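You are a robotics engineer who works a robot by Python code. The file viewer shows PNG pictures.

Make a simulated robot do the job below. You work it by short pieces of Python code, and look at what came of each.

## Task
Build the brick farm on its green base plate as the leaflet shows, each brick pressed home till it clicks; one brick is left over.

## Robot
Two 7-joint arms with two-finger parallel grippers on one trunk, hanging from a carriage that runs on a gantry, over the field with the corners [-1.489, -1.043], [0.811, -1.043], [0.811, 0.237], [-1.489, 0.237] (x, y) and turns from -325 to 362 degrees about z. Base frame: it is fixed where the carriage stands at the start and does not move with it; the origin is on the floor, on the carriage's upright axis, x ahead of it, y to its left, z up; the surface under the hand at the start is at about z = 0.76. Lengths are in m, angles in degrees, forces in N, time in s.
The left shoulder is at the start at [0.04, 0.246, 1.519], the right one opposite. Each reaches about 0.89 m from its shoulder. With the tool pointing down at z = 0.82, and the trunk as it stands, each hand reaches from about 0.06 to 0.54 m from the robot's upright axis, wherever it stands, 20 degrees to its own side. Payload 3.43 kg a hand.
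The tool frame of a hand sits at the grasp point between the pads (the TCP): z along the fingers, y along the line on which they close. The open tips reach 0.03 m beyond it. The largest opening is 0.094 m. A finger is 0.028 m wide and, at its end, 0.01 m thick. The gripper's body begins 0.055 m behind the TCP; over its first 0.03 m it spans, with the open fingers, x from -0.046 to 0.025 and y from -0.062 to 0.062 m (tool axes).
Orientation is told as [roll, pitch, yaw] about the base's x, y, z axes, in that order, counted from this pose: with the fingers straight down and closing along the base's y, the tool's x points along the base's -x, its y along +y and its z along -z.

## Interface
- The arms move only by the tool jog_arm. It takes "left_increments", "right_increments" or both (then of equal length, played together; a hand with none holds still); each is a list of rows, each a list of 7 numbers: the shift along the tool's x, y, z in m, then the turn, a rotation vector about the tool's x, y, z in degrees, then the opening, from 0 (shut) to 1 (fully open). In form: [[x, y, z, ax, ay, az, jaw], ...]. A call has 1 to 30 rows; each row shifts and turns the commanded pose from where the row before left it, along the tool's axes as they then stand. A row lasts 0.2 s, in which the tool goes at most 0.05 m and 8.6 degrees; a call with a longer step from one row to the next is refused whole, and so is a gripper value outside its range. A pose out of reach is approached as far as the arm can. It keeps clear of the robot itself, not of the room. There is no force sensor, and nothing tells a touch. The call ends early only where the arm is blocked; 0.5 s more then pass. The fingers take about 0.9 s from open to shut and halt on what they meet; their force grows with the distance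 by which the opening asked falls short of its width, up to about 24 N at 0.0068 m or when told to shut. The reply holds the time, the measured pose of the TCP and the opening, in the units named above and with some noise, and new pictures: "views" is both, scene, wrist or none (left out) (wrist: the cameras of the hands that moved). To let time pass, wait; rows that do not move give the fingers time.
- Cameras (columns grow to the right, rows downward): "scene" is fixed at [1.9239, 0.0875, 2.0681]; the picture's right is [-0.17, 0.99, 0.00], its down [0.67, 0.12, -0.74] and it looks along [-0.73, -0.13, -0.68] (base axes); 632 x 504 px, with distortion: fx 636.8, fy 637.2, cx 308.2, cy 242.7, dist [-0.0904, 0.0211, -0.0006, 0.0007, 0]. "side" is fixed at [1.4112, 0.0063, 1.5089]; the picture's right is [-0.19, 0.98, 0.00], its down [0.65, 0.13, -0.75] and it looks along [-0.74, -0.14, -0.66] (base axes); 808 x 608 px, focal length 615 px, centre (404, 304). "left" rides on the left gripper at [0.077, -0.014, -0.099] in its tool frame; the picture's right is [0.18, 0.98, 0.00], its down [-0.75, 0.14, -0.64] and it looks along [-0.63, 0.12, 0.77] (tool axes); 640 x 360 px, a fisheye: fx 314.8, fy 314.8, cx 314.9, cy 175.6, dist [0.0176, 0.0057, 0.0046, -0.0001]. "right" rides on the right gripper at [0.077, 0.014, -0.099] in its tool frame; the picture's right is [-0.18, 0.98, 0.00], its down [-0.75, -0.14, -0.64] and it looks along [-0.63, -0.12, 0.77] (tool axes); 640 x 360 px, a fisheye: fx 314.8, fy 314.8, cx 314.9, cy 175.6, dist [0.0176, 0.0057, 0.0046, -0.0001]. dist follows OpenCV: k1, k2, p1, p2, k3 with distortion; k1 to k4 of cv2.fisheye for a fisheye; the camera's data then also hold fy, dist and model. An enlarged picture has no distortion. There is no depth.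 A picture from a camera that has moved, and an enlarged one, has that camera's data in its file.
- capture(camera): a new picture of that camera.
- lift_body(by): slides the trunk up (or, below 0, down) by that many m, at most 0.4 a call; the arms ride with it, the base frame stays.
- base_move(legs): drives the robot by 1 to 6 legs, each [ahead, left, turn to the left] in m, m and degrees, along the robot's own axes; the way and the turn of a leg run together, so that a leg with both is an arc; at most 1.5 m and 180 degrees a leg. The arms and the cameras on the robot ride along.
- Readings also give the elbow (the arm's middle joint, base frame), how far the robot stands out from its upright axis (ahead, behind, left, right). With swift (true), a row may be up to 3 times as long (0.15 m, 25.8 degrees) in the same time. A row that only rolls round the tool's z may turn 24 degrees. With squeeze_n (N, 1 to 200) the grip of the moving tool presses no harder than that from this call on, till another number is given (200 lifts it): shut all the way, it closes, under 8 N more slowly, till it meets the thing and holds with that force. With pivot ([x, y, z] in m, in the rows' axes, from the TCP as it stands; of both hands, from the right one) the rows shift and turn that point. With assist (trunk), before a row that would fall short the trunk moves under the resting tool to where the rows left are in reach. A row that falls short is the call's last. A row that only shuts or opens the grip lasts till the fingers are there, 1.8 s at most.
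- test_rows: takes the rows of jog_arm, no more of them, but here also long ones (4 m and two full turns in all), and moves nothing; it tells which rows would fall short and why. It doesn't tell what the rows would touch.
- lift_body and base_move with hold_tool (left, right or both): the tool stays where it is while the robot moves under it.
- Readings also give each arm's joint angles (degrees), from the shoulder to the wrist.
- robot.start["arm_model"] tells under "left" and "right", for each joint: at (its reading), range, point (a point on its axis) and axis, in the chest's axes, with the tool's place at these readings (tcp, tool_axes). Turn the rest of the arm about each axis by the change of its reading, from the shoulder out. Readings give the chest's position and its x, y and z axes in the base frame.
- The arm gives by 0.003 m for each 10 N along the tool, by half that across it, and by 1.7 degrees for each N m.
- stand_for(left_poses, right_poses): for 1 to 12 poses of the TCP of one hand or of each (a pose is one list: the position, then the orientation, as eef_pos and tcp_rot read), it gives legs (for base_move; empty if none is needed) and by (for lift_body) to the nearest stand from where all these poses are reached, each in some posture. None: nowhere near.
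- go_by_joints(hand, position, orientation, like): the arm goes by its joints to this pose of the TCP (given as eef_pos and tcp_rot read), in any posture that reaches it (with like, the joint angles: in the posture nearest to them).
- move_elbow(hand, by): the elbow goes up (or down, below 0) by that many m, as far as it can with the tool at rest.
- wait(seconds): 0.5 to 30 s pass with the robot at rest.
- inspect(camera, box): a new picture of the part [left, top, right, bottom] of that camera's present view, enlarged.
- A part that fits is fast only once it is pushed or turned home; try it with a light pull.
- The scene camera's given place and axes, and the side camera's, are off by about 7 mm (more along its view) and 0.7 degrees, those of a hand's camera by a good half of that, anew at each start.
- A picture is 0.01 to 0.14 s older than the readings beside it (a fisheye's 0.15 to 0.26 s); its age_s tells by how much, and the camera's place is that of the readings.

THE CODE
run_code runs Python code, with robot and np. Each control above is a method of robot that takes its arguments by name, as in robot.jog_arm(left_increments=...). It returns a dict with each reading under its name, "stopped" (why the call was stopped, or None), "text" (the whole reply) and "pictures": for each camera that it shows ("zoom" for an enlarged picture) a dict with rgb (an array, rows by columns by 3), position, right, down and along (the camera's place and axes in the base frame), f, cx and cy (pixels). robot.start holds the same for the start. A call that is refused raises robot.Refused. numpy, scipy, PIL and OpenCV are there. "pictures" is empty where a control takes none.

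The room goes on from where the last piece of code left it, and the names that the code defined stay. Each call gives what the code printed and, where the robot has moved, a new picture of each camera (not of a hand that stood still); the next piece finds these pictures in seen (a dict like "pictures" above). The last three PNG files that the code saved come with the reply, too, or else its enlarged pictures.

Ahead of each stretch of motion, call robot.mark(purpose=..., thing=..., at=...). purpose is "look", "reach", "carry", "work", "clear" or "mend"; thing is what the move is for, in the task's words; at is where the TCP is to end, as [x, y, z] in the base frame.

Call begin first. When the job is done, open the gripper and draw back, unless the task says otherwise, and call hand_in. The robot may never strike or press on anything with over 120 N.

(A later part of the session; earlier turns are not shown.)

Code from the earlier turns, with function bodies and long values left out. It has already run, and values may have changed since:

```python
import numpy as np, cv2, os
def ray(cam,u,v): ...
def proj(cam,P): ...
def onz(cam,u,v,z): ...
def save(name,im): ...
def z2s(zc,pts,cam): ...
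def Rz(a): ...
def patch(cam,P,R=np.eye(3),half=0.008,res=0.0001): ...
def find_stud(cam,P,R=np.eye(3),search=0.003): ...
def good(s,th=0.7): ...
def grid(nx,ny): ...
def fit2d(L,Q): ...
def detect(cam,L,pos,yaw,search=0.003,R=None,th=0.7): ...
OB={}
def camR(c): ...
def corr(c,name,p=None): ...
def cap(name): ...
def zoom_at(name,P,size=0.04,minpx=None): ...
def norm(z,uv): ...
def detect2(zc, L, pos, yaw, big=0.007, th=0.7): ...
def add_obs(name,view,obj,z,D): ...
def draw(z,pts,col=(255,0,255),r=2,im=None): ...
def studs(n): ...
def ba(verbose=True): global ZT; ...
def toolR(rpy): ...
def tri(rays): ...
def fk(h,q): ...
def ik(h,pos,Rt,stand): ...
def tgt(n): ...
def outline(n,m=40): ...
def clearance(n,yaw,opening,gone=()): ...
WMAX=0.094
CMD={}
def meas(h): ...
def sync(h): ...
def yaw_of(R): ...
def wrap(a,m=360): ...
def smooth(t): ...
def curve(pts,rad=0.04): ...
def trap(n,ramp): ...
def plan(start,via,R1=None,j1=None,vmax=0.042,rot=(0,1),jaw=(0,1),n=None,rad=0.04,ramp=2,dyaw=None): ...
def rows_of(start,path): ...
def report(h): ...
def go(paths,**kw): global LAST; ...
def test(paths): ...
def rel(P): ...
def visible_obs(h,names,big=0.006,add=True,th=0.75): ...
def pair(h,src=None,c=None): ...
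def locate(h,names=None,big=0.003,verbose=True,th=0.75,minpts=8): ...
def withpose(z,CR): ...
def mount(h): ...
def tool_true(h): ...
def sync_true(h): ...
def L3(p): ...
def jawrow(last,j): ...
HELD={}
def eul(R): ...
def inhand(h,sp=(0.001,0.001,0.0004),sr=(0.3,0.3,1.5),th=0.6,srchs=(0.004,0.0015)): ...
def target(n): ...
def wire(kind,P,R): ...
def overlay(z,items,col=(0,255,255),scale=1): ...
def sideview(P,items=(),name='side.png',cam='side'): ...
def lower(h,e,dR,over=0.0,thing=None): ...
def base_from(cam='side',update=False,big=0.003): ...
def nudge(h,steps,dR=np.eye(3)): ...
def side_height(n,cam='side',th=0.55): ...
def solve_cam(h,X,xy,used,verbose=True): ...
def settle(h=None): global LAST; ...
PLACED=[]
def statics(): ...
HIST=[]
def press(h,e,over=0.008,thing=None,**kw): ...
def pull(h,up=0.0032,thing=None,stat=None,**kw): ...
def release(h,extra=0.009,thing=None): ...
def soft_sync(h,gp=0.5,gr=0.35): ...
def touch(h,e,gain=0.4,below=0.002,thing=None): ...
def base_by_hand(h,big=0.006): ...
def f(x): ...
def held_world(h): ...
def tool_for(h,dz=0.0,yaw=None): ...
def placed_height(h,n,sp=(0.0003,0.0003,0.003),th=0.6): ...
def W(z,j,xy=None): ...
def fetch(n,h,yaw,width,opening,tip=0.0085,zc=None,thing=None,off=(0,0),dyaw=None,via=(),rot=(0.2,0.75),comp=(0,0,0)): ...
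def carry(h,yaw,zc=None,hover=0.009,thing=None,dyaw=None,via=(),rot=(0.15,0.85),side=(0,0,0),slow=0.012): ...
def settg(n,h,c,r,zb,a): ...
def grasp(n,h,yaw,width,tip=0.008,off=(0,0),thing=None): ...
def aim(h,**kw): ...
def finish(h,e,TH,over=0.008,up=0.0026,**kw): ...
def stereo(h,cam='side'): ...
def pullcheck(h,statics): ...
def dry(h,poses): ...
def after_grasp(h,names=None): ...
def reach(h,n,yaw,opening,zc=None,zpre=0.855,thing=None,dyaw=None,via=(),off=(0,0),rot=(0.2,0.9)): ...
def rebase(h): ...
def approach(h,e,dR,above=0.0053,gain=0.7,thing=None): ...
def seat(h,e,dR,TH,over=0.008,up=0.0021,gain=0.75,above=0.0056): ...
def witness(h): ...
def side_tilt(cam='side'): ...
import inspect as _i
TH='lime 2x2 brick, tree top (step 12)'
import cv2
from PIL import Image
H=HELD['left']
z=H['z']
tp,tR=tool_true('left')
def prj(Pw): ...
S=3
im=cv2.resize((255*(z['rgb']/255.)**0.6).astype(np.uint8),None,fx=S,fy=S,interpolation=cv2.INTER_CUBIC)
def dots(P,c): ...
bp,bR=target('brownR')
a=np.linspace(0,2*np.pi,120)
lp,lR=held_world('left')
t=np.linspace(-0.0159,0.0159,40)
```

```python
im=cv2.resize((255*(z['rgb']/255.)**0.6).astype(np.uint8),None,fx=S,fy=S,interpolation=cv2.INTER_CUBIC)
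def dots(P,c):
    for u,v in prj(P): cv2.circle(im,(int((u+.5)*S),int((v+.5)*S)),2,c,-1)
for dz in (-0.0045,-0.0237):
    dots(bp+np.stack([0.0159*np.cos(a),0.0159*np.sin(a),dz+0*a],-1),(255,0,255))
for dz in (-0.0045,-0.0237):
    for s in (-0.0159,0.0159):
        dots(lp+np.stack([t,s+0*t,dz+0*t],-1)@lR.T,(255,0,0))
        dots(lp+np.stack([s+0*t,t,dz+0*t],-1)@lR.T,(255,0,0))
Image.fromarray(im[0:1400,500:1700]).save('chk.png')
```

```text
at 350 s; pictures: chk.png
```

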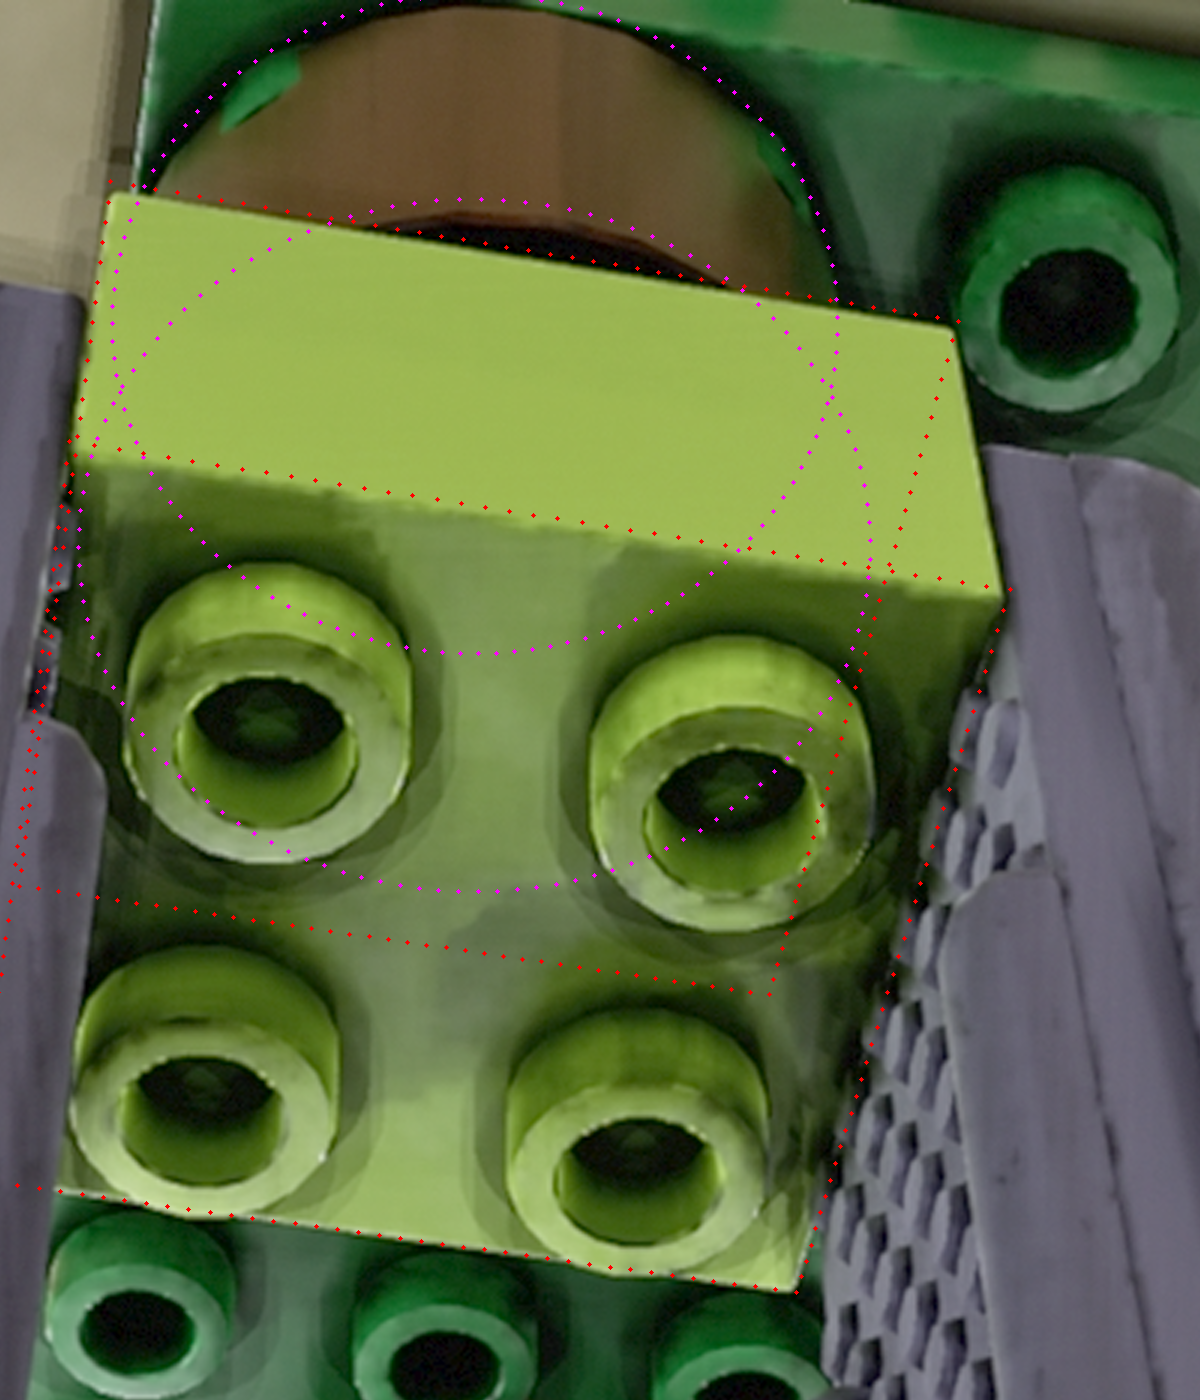

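```python
zs=corr(zoom_at('side',lp,0)) if False else None
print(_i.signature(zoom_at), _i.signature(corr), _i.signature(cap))
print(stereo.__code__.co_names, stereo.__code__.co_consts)
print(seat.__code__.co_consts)
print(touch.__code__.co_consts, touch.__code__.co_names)
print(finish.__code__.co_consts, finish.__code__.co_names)
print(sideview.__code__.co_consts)
```

```text
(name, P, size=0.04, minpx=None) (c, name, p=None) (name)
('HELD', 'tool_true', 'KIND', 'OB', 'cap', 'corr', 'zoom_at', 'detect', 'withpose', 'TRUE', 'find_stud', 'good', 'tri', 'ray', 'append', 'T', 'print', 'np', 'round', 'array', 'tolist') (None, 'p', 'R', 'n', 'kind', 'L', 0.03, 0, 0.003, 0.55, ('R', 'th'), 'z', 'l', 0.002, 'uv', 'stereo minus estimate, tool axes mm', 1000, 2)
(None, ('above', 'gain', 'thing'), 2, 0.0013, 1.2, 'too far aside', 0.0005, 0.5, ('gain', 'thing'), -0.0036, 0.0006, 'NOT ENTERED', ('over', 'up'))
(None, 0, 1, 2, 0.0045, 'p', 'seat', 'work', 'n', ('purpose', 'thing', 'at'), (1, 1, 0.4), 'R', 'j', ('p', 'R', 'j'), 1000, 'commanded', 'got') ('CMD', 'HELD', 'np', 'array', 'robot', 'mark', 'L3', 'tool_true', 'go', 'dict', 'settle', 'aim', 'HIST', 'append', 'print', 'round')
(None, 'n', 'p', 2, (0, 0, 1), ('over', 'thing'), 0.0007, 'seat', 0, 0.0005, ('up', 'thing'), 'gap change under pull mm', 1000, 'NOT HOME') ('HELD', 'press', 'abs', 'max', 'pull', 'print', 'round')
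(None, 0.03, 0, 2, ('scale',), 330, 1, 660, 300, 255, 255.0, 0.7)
at 350 s; pictures: none, as the robot has not moved
```

```python
c=cap('side'); zs=corr(zoom_at('side',lp,0.03),'side',c) if False else None
try:
    zs=corr(zoom_at('side',lp,0.03),'side')
    print(zs.keys())
except Exception as ex: print('err',ex)
S2=6
uv=proj(zs,lp[None])[0] if np.ndim(proj(zs,lp[None]))>1 else proj(zs,lp)
im=cv2.resize((255*(zs['rgb']/255.)**0.55).astype(np.uint8),None,fx=S2,fy=S2,interpolation=cv2.INTER_CUBIC)
raw=im.copy()
def dots2(P,c):
    for u,v in proj(zs,P): cv2.circle(im,(int((u+.5)*S2),int((v+.5)*S2)),2,c,-1)
for dz in (-0.0045,-0.0237):
    dots2(bp+np.stack([0.0157*np.cos(a),0.0157*np.sin(a),dz+0*a],-1)[::2],(255,0,255))
t=np.linspace(-0.0158,0.0158,20)
for dz in (-0.0045,-0.0237):
    for s in (-0.0158,0.0158):
        dots2(lp+np.stack([t,s+0*t,dz+0*t],-1)@lR.T,(255,0,0))
        dots2(lp+np.stack([s+0*t,t,dz+0*t],-1)@lR.T,(255,0,0))
x0,y0=int(uv[0]*S2)-420,int(uv[1]*S2)-250
Image.fromarray(np.hstack([raw[y0:y0+1100,x0:x0+840],im[y0:y0+1100,x0:x0+840]])).save('chk.png')
```

```text
dict_keys(['position', 'right', 'down', 'along', 'f', 'cx', 'cy', 'age_s', 'rgb'])
at 350 s; pictures: chk.png
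```

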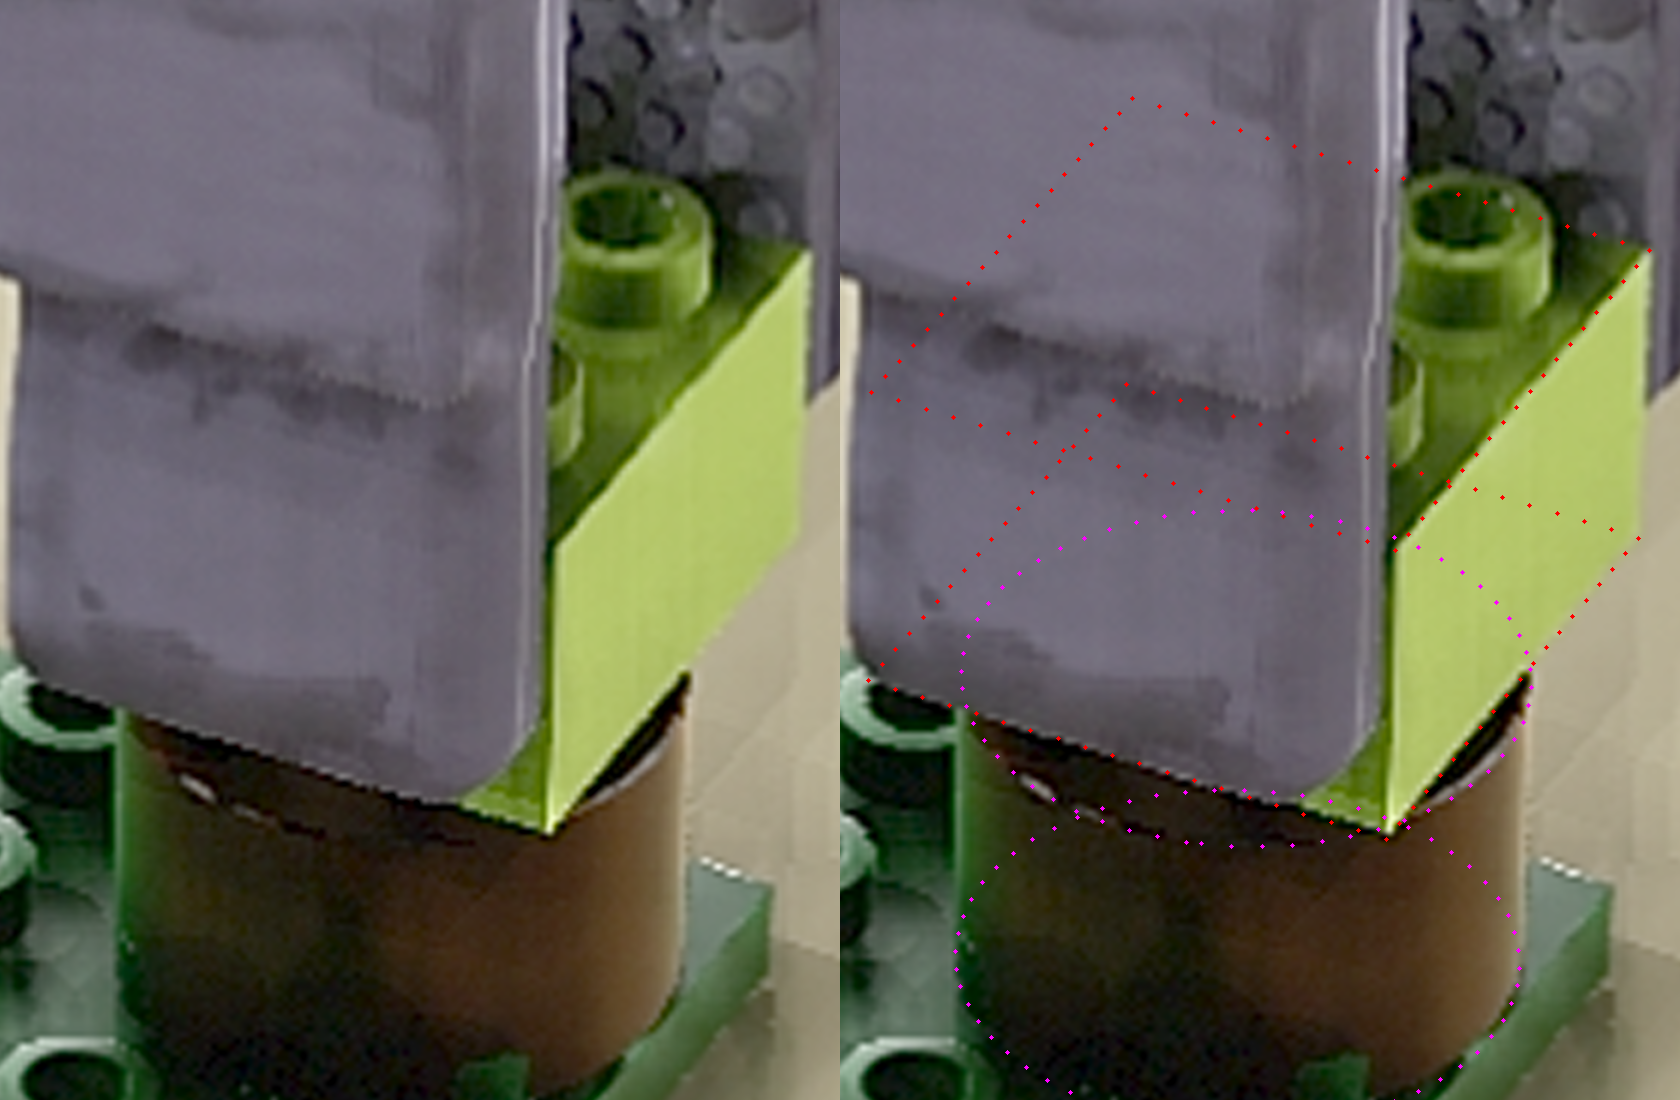

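```python
for x in HIST[-40:]:
    print([np.round(y*1000,2).tolist() if isinstance(y,np.ndarray) and np.abs(y).max()<0.05 else (np.round(y,2).tolist() if isinstance(y,np.ndarray) else y) for y in x])
```

```text
['right', 'redB', [-0.91, 0.03, -4.02], [-1.13, 0.05, -4.99]]
['left', 'redE', [0.31, -2.77, -2.52], [0.72, -3.87, -2.76]]
['left', 'redE', [-0.15, 0.32, -2.86], [-0.0, 0.72, -2.37]]
['right', 'redC', [0.14, -1.64, -2.88], [-0.71, -2.6, -2.99]]
['right', 'redC', [0.36, 0.16, -2.99], [1.31, 0.39, -2.38]]
['right', 'wplate', [-1.13, -0.59, -3.8], [-1.59, -0.88, -3.33]]
['right', 'redA', [0.19, -0.55, -4.98], [0.25, -0.99, -6.77]]
['left', 'slD', [-3.04, 1.59, 0.0], [-3.05, 2.37, -0.02]]
['left', 'slD', [-0.45, -0.23, -2.33], [-1.12, -0.21, -1.05]]
['right', 'slB', [2.19, -1.12, -5.36], [1.91, -2.61, -5.75]]
['right', 'slB', [0.49, 0.73, -2.11], [0.87, 1.14, -1.73]]
['right', 'slA', [-1.21, -0.04, -3.51], [-2.72, -0.17, -1.9]]
['right', 'slA', [0.5, 0.06, -4.71], [0.67, 0.07, -3.53]]
['right', 'slC', [3.03, -0.29, -5.34], [2.98, -0.51, -6.05]]
['right', 'slC', [0.4, 0.08, -2.79], [0.79, -0.04, -1.61]]
['left', 'white22', [-0.02, -0.35, -2.61], [0.12, 0.1, -1.64]]
['left', 'white22', [-0.07, -0.3, -4.07], [-0.08, -0.8, -2.81]]
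['left', 'rplate', [-0.29, -1.07, -2.86], [-0.77, -1.31, -3.13]]
['left', 'greyRA', [0.39, -0.47, -3.44], [0.82, -1.22, -4.54]]
['left', 'greyRA', [-0.13, 0.27, -2.0], [-0.07, 0.53, -0.67]]
['right', 'whiteRA', [0.23, 0.23, -2.37], [0.01, 0.12, -2.08]]
['left', 'greyRB', [-1.3, 1.21, -3.82], [-2.19, 2.52, -3.64]]
['left', 'greyRB', [0.17, -0.39, -3.28], [-0.07, -0.78, -2.55]]
['left', 'whiteRB', [0.49, 0.16, -2.04], [0.15, -0.03, -1.58]]
['left', 'whiteRB', [0.42, 0.17, -3.16], [0.35, 0.38, -1.87]]
['right', 'blueR', [-0.88, -0.14, -2.39], [-0.14, -0.19, -2.79]]
['right', 'blueR', [-0.61, -0.01, -2.7], [-1.11, -0.22, -1.82]]
['left', 'or23', [0.42, -0.1, -3.14], [0.11, 0.11, -3.09]]
['left', 'or23', [0.29, -0.14, -3.14], [0.7, -0.43, -2.24]]
['left', 'or22', [0.29, -0.24, -2.37], [0.23, -0.84, -1.83]]
['left', 'or22', [0.12, 0.22, -3.65], [0.41, 0.29, -2.74]]
['right', 'brownR', [-0.34, 0.28, -2.83], [-0.38, 0.61, -2.53]]
['left', 'lime', [-0.33, -0.51, -3.29], [0.18, -0.11, -2.66]]
['left', 'lime', [-0.36, -0.37, -3.73], [-1.37, -0.32, -1.93]]
at 350 s; pictures: none, as the robot has not moved
```

```python
e,dR=aim('left')
r=touch('left',e,gain=0.8,below=0.002,thing=TH)
print(r[0] if r is not None else None)
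```

```text
left located {'base': 17} dropped 0 rms mm 0.061 shift [-1.74  2.36  0.11] [-0.02  0.02  0.11]
in hand lime 3 p mm [-1.51 -0.13 13.91] change [-0.01  0.   -0.09] [-0.   -0.    0.02] up in tool [-0.02  0.1 ] rms 0.033
true-cmd [-0.58  0.87  0.66] | to go mm [ 0.36 -0.21 -4.39] deg [-0.26  0.03  0.28]
left t 350.2 pos [ 0.4228 -0.1284  0.8258] rot [0.2, 0.3, -107.7] w 0.0305 meas-cmd mm [-0.3  0.4  1.1] deg [ 0.23 -0.15 -0.15] q [46.7, -8.0, -107.6, 64.2, -60.7, -33.7, 141.3]
left located {'base': 19} dropped 0 rms mm 0.057 shift [-1.73  2.47 -0.06] [-0.05  0.    0.1 ]
in hand lime 3 p mm [-1.51 -0.14 13.91] change [-0.01  0.   -0.09] [-0.   -0.    0.02] up in tool [-0.02  0.1 ] rms 0.031
true-cmd [-0.95  1.07  2.42] | to go mm [ 0.42 -0.21 -4.26] deg [-0.15  0.17  0.3 ]
commanded [ 0.29 -0.17 -1.89] got [-0.05 -0.   -0.13]
[ 0.00041526 -0.00020918 -0.00426103]
at 351 s; pictures: scene, side, held.png
```

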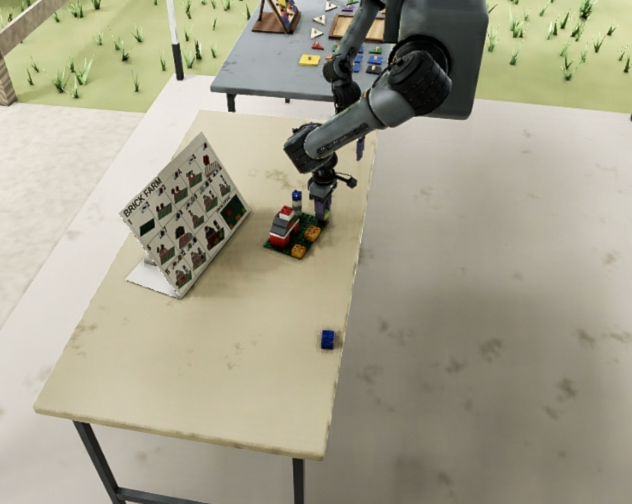

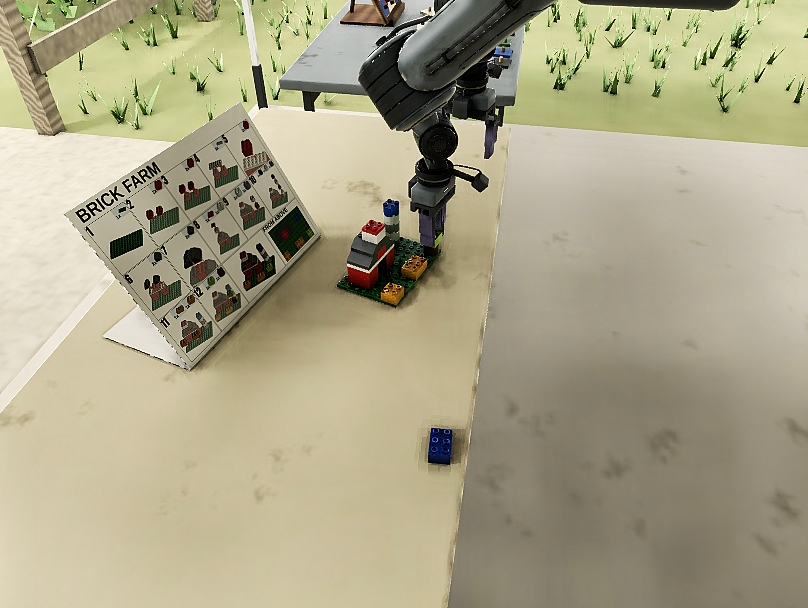

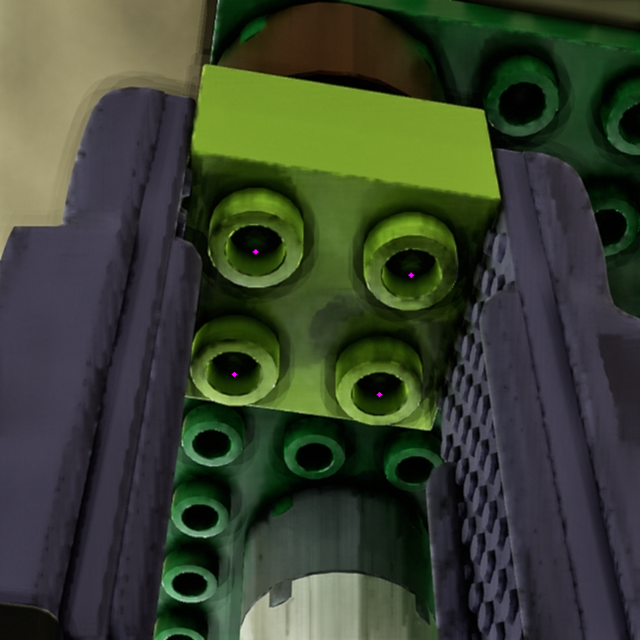

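```python
import glob,os,json
fs=glob.glob('/workdir/runs/start0/**/1487_zoom.png',recursive=True)+glob.glob('/workdir/**/1487_zoom.png',recursive=True); print(fs)
I=Image.open(fs[0]); print(I.info)
```

```text
['/workdir/runs/start0/pics/1487_zoom.png', '/workdir/runs/start0/pics/1487_zoom.png']
{}
at 351 s; pictures: none, as the robot has not moved
```

```python
print(sorted(os.listdir('/workdir/runs/start0/pics'))[-6:], [f for f in os.listdir('/workdir/runs/start0/pics') if f.startswith('1487')])
old=np.array(Image.open(fs[0]).convert('RGB'))
# same zoom box as base_from uses
import io,contextlib
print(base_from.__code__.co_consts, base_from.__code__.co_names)
```

```text
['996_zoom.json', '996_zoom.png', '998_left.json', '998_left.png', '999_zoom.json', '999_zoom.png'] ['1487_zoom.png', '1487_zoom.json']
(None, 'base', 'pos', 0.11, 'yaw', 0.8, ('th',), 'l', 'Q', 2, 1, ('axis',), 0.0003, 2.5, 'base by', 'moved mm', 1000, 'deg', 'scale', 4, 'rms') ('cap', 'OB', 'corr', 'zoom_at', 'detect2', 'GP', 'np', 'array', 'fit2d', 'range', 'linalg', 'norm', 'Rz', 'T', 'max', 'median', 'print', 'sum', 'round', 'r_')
at 351 s; pictures: none, as the robot has not moved
```

```python
J=json.load(open('/workdir/runs/start0/pics/1487_zoom.json')); print(J)
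zo={k:(np.array(v) if isinstance(v,list) else v) for k,v in J.items()}
zo['rgb']=old
zo=corr(zo,'side')
S2=6
im=cv2.resize((255*(old/255.)**0.55).astype(np.uint8),None,fx=S2,fy=S2,interpolation=cv2.INTER_CUBIC)
def ring(P,r,c):
    for u,v in proj(zo,P+np.stack([r*np.cos(a),r*np.sin(a),0*a],-1)[::6]): cv2.circle(im,(int((u+.5)*S2),int((v+.5)*S2)),2,c,-1)
for sx in (-1,1):
    for sy in (-1,1):
        ring(bp+bR@np.array([sx*.008,sy*.008,0]),0.0029,(255,0,255))
Rb=Rz(OB['base']['yaw'])
for cx_ in range(7,12):
    for ry in range(3,8):
        ring(OB['base']['pos']+Rb@np.array([-(cx_-5.5)*.016,(ry-3.5)*.016,0]),0.0029,(255,0,0))
Image.fromarray(im[130*S2:290*S2,480*S2:680*S2]).save('chk.png')
```

```text
{'position': [1.4112, 0.0063, 1.5089], 'right': [-0.1923, 0.9813, 0.0], 'down': [0.6476, 0.1269, -0.7513], 'along': [-0.7373, -0.1445, -0.6599], 'f': 3340.1, 'cx': 480.0, 'cy': 515.7, 'age_s': 0.11}
at 351 s; pictures: chk.png
```

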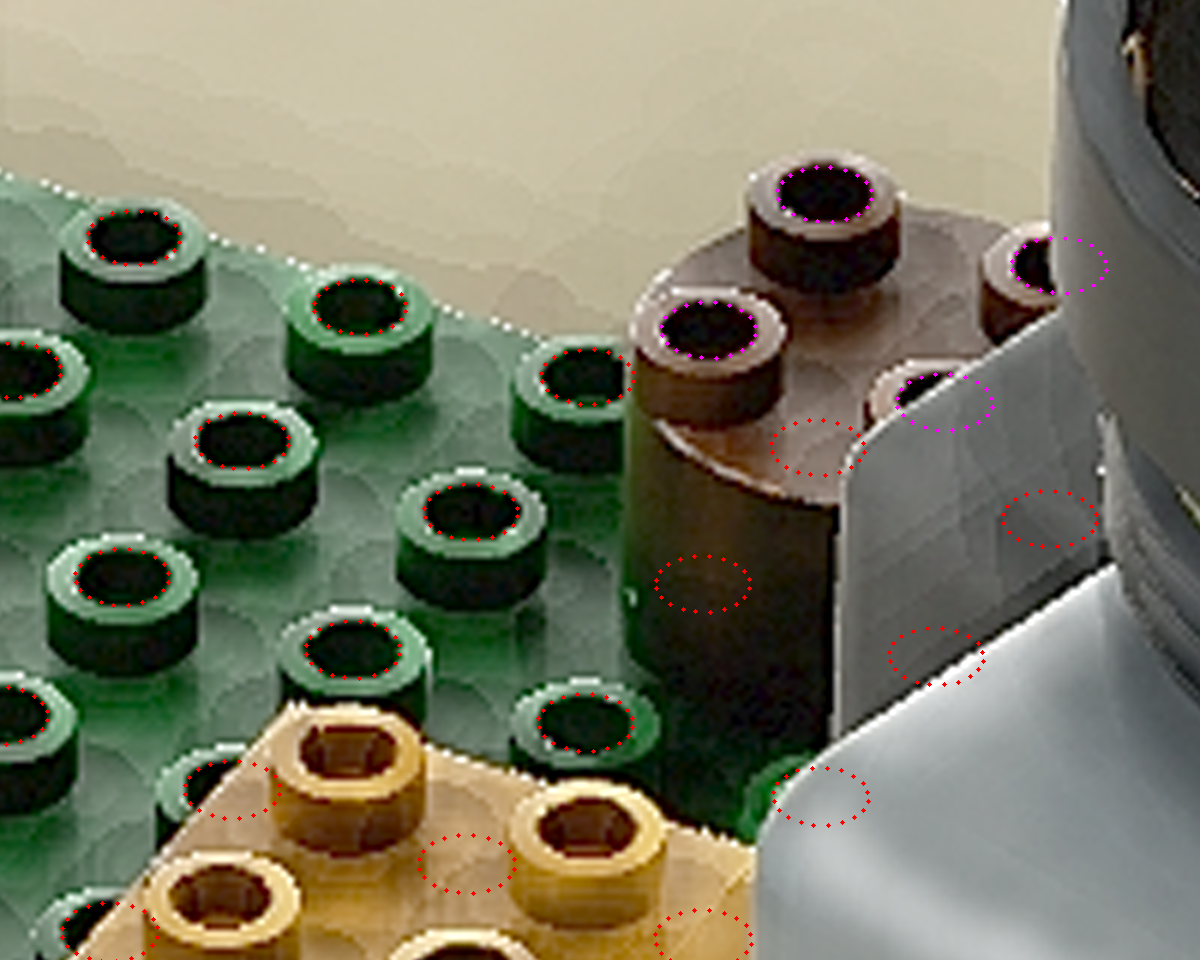

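```python
robot.mark(purpose='mend',thing=TH,at=(CMD['left']['p']+np.array([0,0,0.0026])).tolist())
nudge('left',[[0,0,2.6]])
settle()
e,dR=aim('left')
```

```text
left t 351.4 pos [ 0.4226 -0.1301  0.8254] rot [0.2, 0.2, -107.6] w 0.0305 meas-cmd mm [-0.5 -1.3 -1.9] deg [ 0.14 -0.12 -0.05] q [46.8, -7.8, -107.5, 64.3, -60.7, -33.6, 141.2]
left located {'base': 19} dropped 0 rms mm 0.06 shift [-2.29  2.25 -0.33] [0.01 0.11 0.04]
in hand lime 3 p mm [-1.51 -0.14 13.91] change [-0.01 -0.   -0.09] [-0.   -0.    0.02] up in tool [-0.02  0.1 ] rms 0.033
true-cmd [-0.12 -0.29 -0.17] | to go mm [-0.4   1.13 -4.27] deg [-0.24  0.12  0.24]
at 352 s; pictures: scene, side, held.png
```

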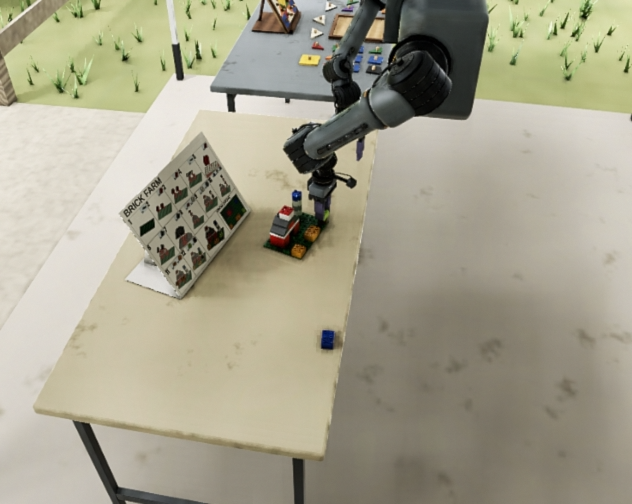

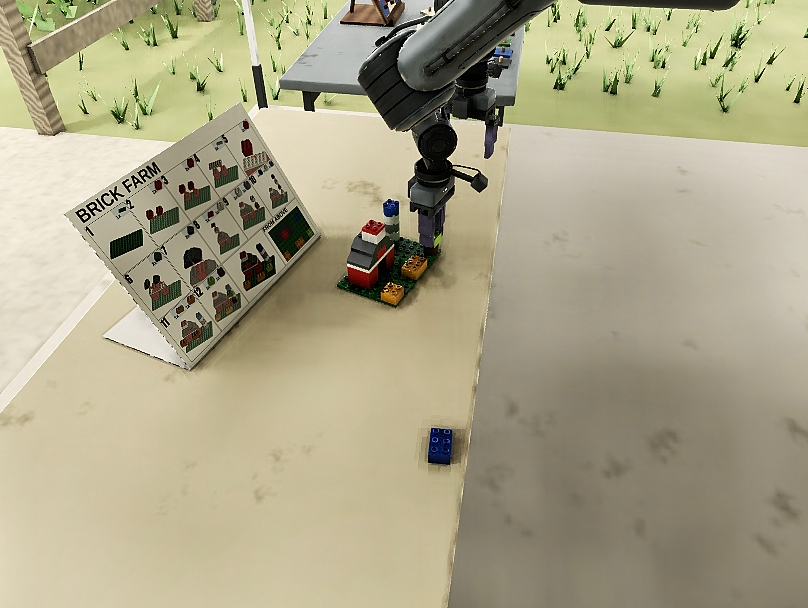

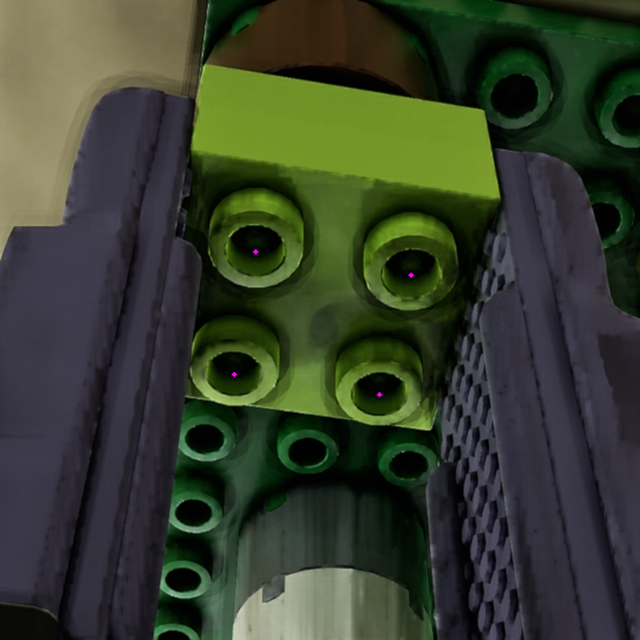

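```python
robot.mark(purpose='mend',thing=TH,at=(CMD['left']['p']+np.array([-0.0003,0.0009,0])).tolist())
nudge('left',[[-0.3,0.9,0]])
settle()
e,dR=aim('left')
```

```text
left t 352.3 pos [ 0.4217 -0.1282  0.827 ] rot [0.3, 0.2, -107.7] w 0.0305 meas-cmd mm [-1.1 -0.3 -0.3] deg [ 0.11 -0.22 -0.15] q [46.7, -7.8, -107.5, 64.4, -60.7, -33.8, 141.3]
left located {'base': 19} dropped 0 rms mm 0.054 shift [-2.67  2.12 -1.03] [-0.   -0.02  0.11]
in hand lime 3 p mm [-1.51 -0.14 13.91] change [-0.01 -0.01 -0.09] [-0.   -0.    0.02] up in tool [-0.02  0.1 ] rms 0.036
true-cmd [ 0.   -0.12 -0.09] | to go mm [-0.22  0.05 -4.35] deg [-0.24  0.13  0.26]
at 353 s; pictures: scene, side, held.png
```

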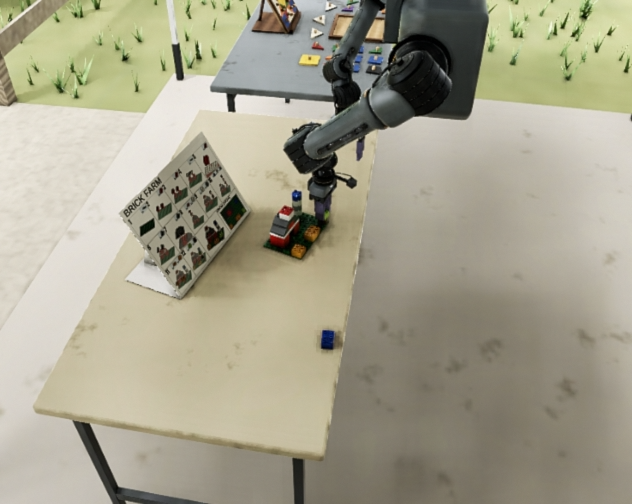

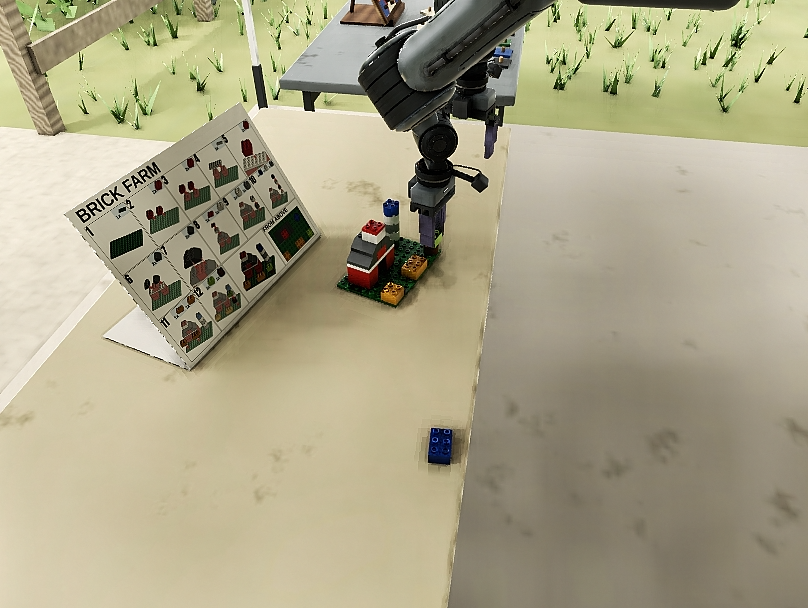

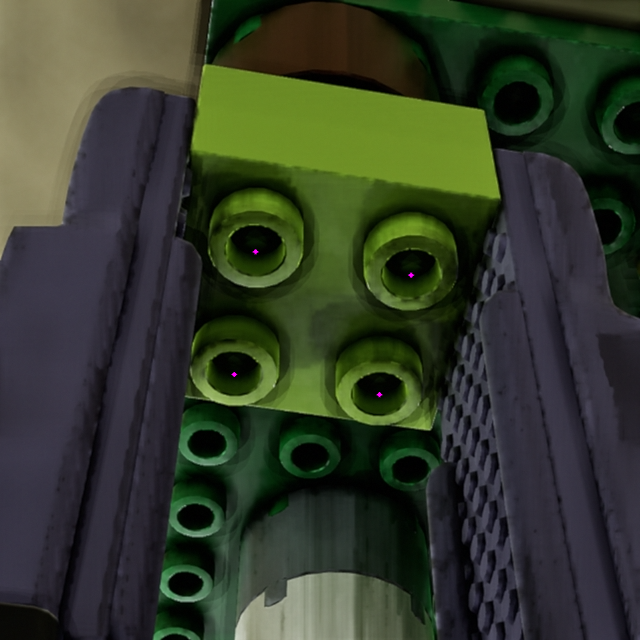

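```python
e,dR=touch('left',e,gain=0.0,below=0.0032,thing=TH)
if e[2]>-0.0039:
    finish('left',e,TH,over=0.0068,up=0.003)
```

```text
left t 353.5 pos [ 0.4225 -0.1287  0.826 ] rot [0.4, 0.3, -107.6] w 0.0305 meas-cmd mm [-0.3 -0.8  1.7] deg [ 0.17 -0.34 -0.05] q [46.6, -8.2, -107.5, 63.6, -60.7, -33.6, 141.0]
left located {'base': 19} dropped 0 rms mm 0.064 shift [-1.87  2.21 -0.38] [0.01 0.08 0.01]
in hand lime 4 p mm [-1.5  -0.17 14.  ] change [ 0.   -0.03 -0.  ] [ 0.02 -0.02 -0.02] up in tool [0.   0.12] rms 0.551
true-cmd [-0.34 -0.42  1.7 ] | to go mm [ 0.1   0.32 -3.  ] deg [-0.29  0.27  0.14]
commanded [-0.    0.   -3.05] got [-0.32 -0.27 -1.35]
left t 355.0 pos [ 0.4219 -0.1279  0.8211] rot [0.4, 0.4, -107.7] w 0.0307 meas-cmd mm [-0.9 -0.   6.6] deg [ 0.27 -0.37 -0.15] q [46.1, -8.6, -107.6, 62.4, -60.1, -33.4, 140.2]
left located {'base': 19} dropped 1 rms mm 0.056 shift [-2.48  1.43 -0.1 ] [0.05 0.06 0.08]
in hand lime 4 p mm [-1.47 -0.07 13.28] change [ 0.03  0.07 -0.72] [ 0.02 -0.03 -0.02] up in tool [0.01 0.12] rms 0.564
true-cmd [-0.45 -0.58  7.46] | to go mm [0.11 0.48 0.32] deg [-0.29  0.31  0.22]
left t 356.5 pos [ 0.422  -0.1292  0.8236] rot [0.0, 0.2, -107.6] w 0.0306 meas-cmd mm [-0.8 -1.3 -0.5] deg [ 0.2   0.07 -0.05] q [46.3, -7.9, -107.3, 63.4, -60.2, -33.6, 140.3]
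left located {'base': 3} dropped 0 rms mm 0.059 shift [  8.1  -14.74 -19.34] [ 0.05 -0.01  0.01]
in hand lime 4 p mm [-1.48 -0.14 13.28] change [ 0.02  0.   -0.72] [ 0.02 -0.03 -0.02] up in tool [0.01 0.12] rms 0.564
true-cmd [  9.51 -18.51 -18.46] | to go mm [-9.72 18.4  16.66] deg [-0.32  0.02  0.16]
left located {} dropped 0 rms mm None shift [0. 0. 0.] [0. 0. 0.]
tool true-cmd [ 1.37 -3.86  0.95] plate under tool moved [-8.14 14.66 19.41] corners up [19.5  19.4  19.39 19.49]
gap change under pull mm -16.34
at 357 s; pictures: scene, left, side, held.png
```

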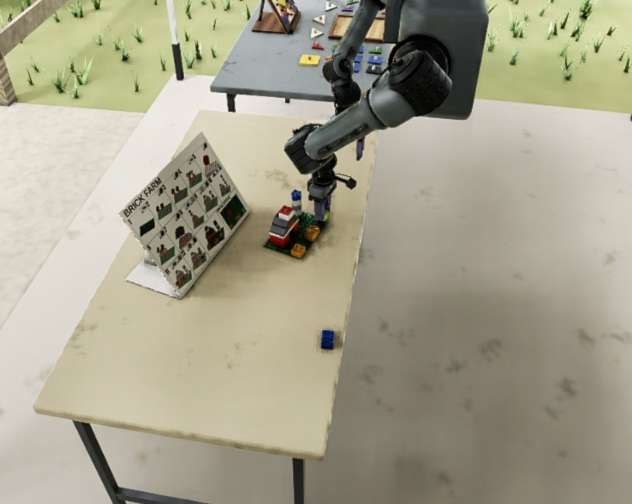

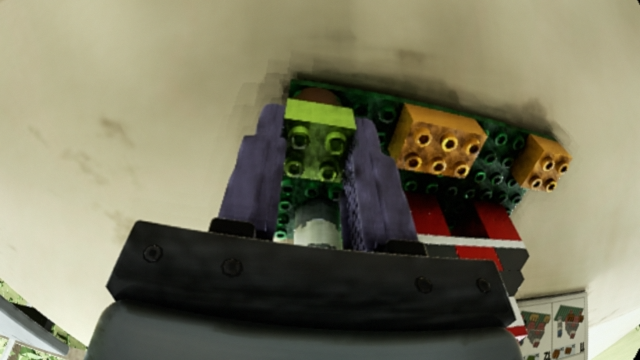

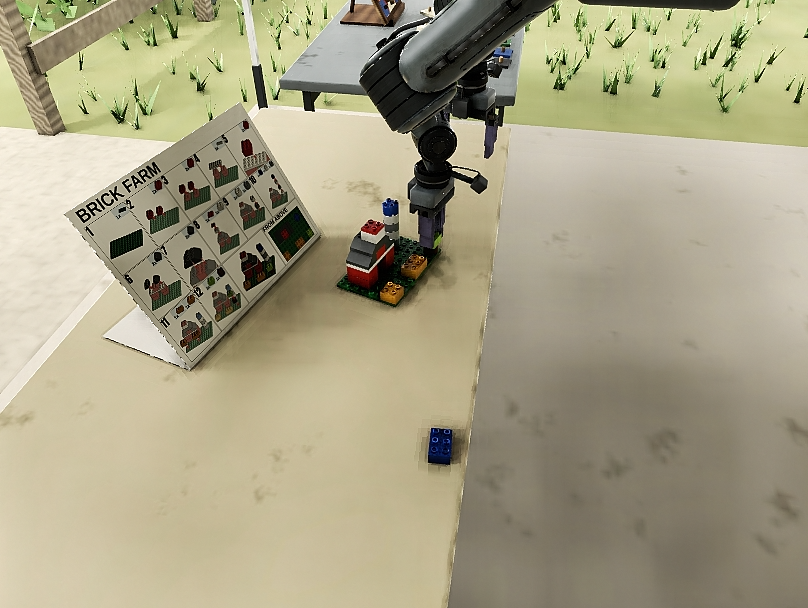

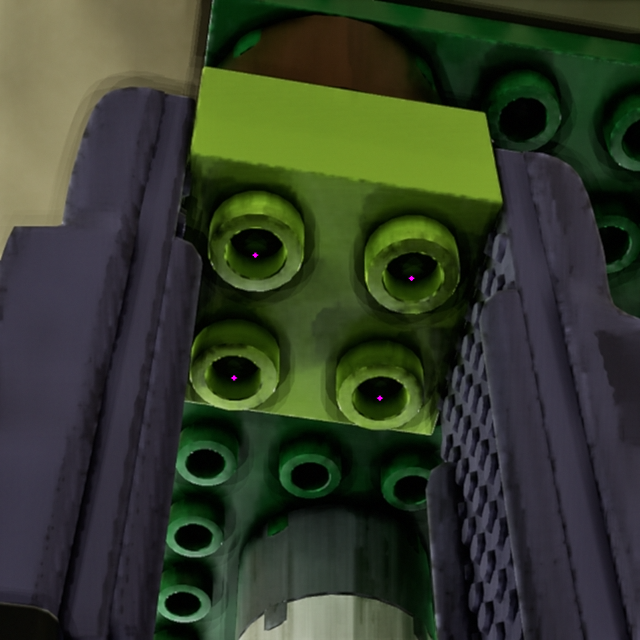

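```python
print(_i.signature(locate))
print(side_tilt())
base_from(update=True,big=0.005)
locate('left',statics(),big=0.004)
e,dR=aim('left')
```

```text
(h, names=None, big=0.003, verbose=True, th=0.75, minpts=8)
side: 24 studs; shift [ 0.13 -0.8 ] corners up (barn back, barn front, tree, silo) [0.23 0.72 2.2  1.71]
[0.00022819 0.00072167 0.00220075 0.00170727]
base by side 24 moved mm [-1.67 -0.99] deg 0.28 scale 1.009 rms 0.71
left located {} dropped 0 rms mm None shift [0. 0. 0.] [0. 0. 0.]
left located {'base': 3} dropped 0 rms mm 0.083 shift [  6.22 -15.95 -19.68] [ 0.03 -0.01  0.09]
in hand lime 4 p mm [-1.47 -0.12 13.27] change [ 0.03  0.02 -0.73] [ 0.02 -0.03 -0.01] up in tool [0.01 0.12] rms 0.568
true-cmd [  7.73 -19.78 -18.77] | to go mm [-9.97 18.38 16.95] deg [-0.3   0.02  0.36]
at 357 s; pictures: held.png
```

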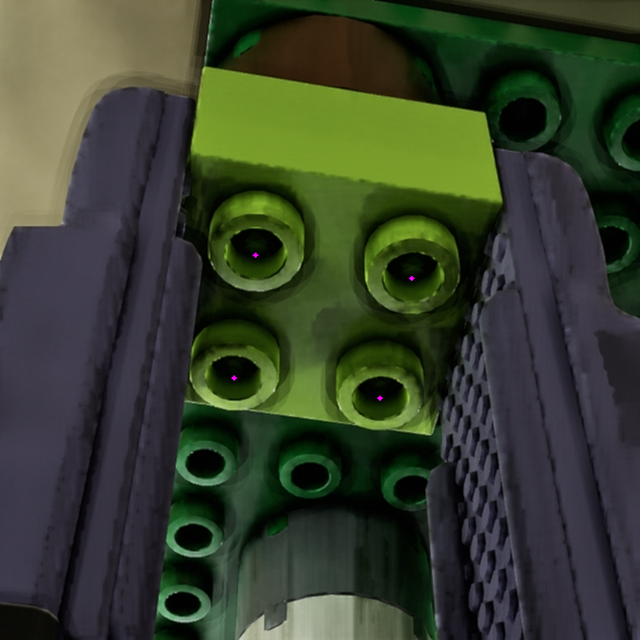

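```python
import dis
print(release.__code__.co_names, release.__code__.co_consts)
print(CMD['left'], WMAX)
print({k:v for k,v in HELD['left'].items() if k not in ('z','R','R0')})
```

```text
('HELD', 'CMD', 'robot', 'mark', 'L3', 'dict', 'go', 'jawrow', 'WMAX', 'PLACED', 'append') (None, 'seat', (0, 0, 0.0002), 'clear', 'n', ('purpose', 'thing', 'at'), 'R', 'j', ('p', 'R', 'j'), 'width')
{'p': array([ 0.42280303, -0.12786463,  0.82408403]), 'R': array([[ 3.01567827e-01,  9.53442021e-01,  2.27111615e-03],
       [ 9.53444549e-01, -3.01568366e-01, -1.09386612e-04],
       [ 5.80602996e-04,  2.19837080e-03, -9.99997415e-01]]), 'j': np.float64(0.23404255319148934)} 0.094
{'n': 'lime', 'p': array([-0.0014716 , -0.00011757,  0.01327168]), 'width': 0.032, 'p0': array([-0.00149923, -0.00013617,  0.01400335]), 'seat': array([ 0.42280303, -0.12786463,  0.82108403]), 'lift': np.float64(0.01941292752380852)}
at 357 s; pictures: none, as the robot has not moved
```

```python
release('left',thing=TH)
p=CMD['left']['p'].copy()
end=np.array([0.50,0.03,0.93])
robot.mark(purpose='clear',thing=TH,at=end.tolist())
path=plan(CMD['left'],[np.array([p[0],p[1],0.885]),end],j1=1.0,jaw=(0.5,1),rad=0.025)
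try: print(dry({'left':path}))
except Exception as ex: print('dry',ex)
go({'left':path})
settle()
base_from(update=True,big=0.005)
base_from(update=True,big=0.003)
for n in ['lime','rplate','blueR','or23','or22']:
    side_height(n)
print(PLACED, OB['base'])
```

```text
left t 357.9 pos [ 0.422  -0.1282  0.8208] rot [0.2, 0.2, -107.6] w 0.0405 meas-cmd mm [-0.8 -0.3 -0.5] deg [ 0.14 -0.12 -0.05] q [46.0, -8.1, -107.5, 62.9, -59.8, -33.7, 140.0]
dry dry() missing 1 required positional argument: 'poses'
left t 359.8 pos [ 0.4771 -0.0121  0.9157] rot [-0.1, 0.2, -107.6] w 0.0679 meas-cmd mm [-22.9 -42.1 -14.3] deg [ 0.23  0.17 -0.05] q [44.0, 2.2, -104.5, 100.3, -83.8, -47.8, 172.9]
base by side 24 moved mm [1.35 0.44] deg -0.41 scale 1.0006 rms 0.1
base by side 27 moved mm [-0.02  0.02] deg 0.01 scale 1.0006 rms 0.1
lime side (stud, high by, aside) mm [(0.0, 0.08, -0.04), (1.0, -0.08, -0.04), (2.0, -0.04, -0.02), (3.0, 0.07, -0.02)]
rplate side (stud, high by, aside) mm [(0.0, 0.08, 0.06), (1.0, 0.06, 0.01), (2.0, 0.11, 0.0), (3.0, 0.15, -0.02)]
blueR side (stud, high by, aside) mm [(0.0, 0.26, 0.45), (1.0, 0.4, 0.53), (2.0, 0.28, 0.4), (3.0, 0.4, 0.42)]
or23 side (stud, high by, aside) mm [(0.0, 0.01, 0.05), (1.0, 0.01, 0.06), (2.0, 0.02, 0.03), (3.0, 0.05, 0.02), (4.0, 0.0, -0.01), (5.0, 0.03, 0.03)]
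or22 side (stud, high by, aside) mm [(0.0, -0.1, 0.08), (1.0, -0.07, 0.08), (2.0, -0.04, 0.06), (3.0, -0.09, 0.05)]
['redD', 'redB', 'redE', 'redC', 'wplate', 'redA', 'slD', 'slB', 'slA', 'slC', 'white22', 'rplate', 'greyRA', 'whiteRA', 'greyRB', 'whiteRB', 'blueR', 'or23', 'or22', 'brownR', 'lime'] {'kind': 'base', 'pos': array([ 0.48398975, -0.19903868,  0.77091936]), 'yaw': np.float64(-17.364599247508025)}
at 360 s; pictures: scene, left, side, 1630_zoom.png, 1632_zoom.png, 1634_zoom.png
```

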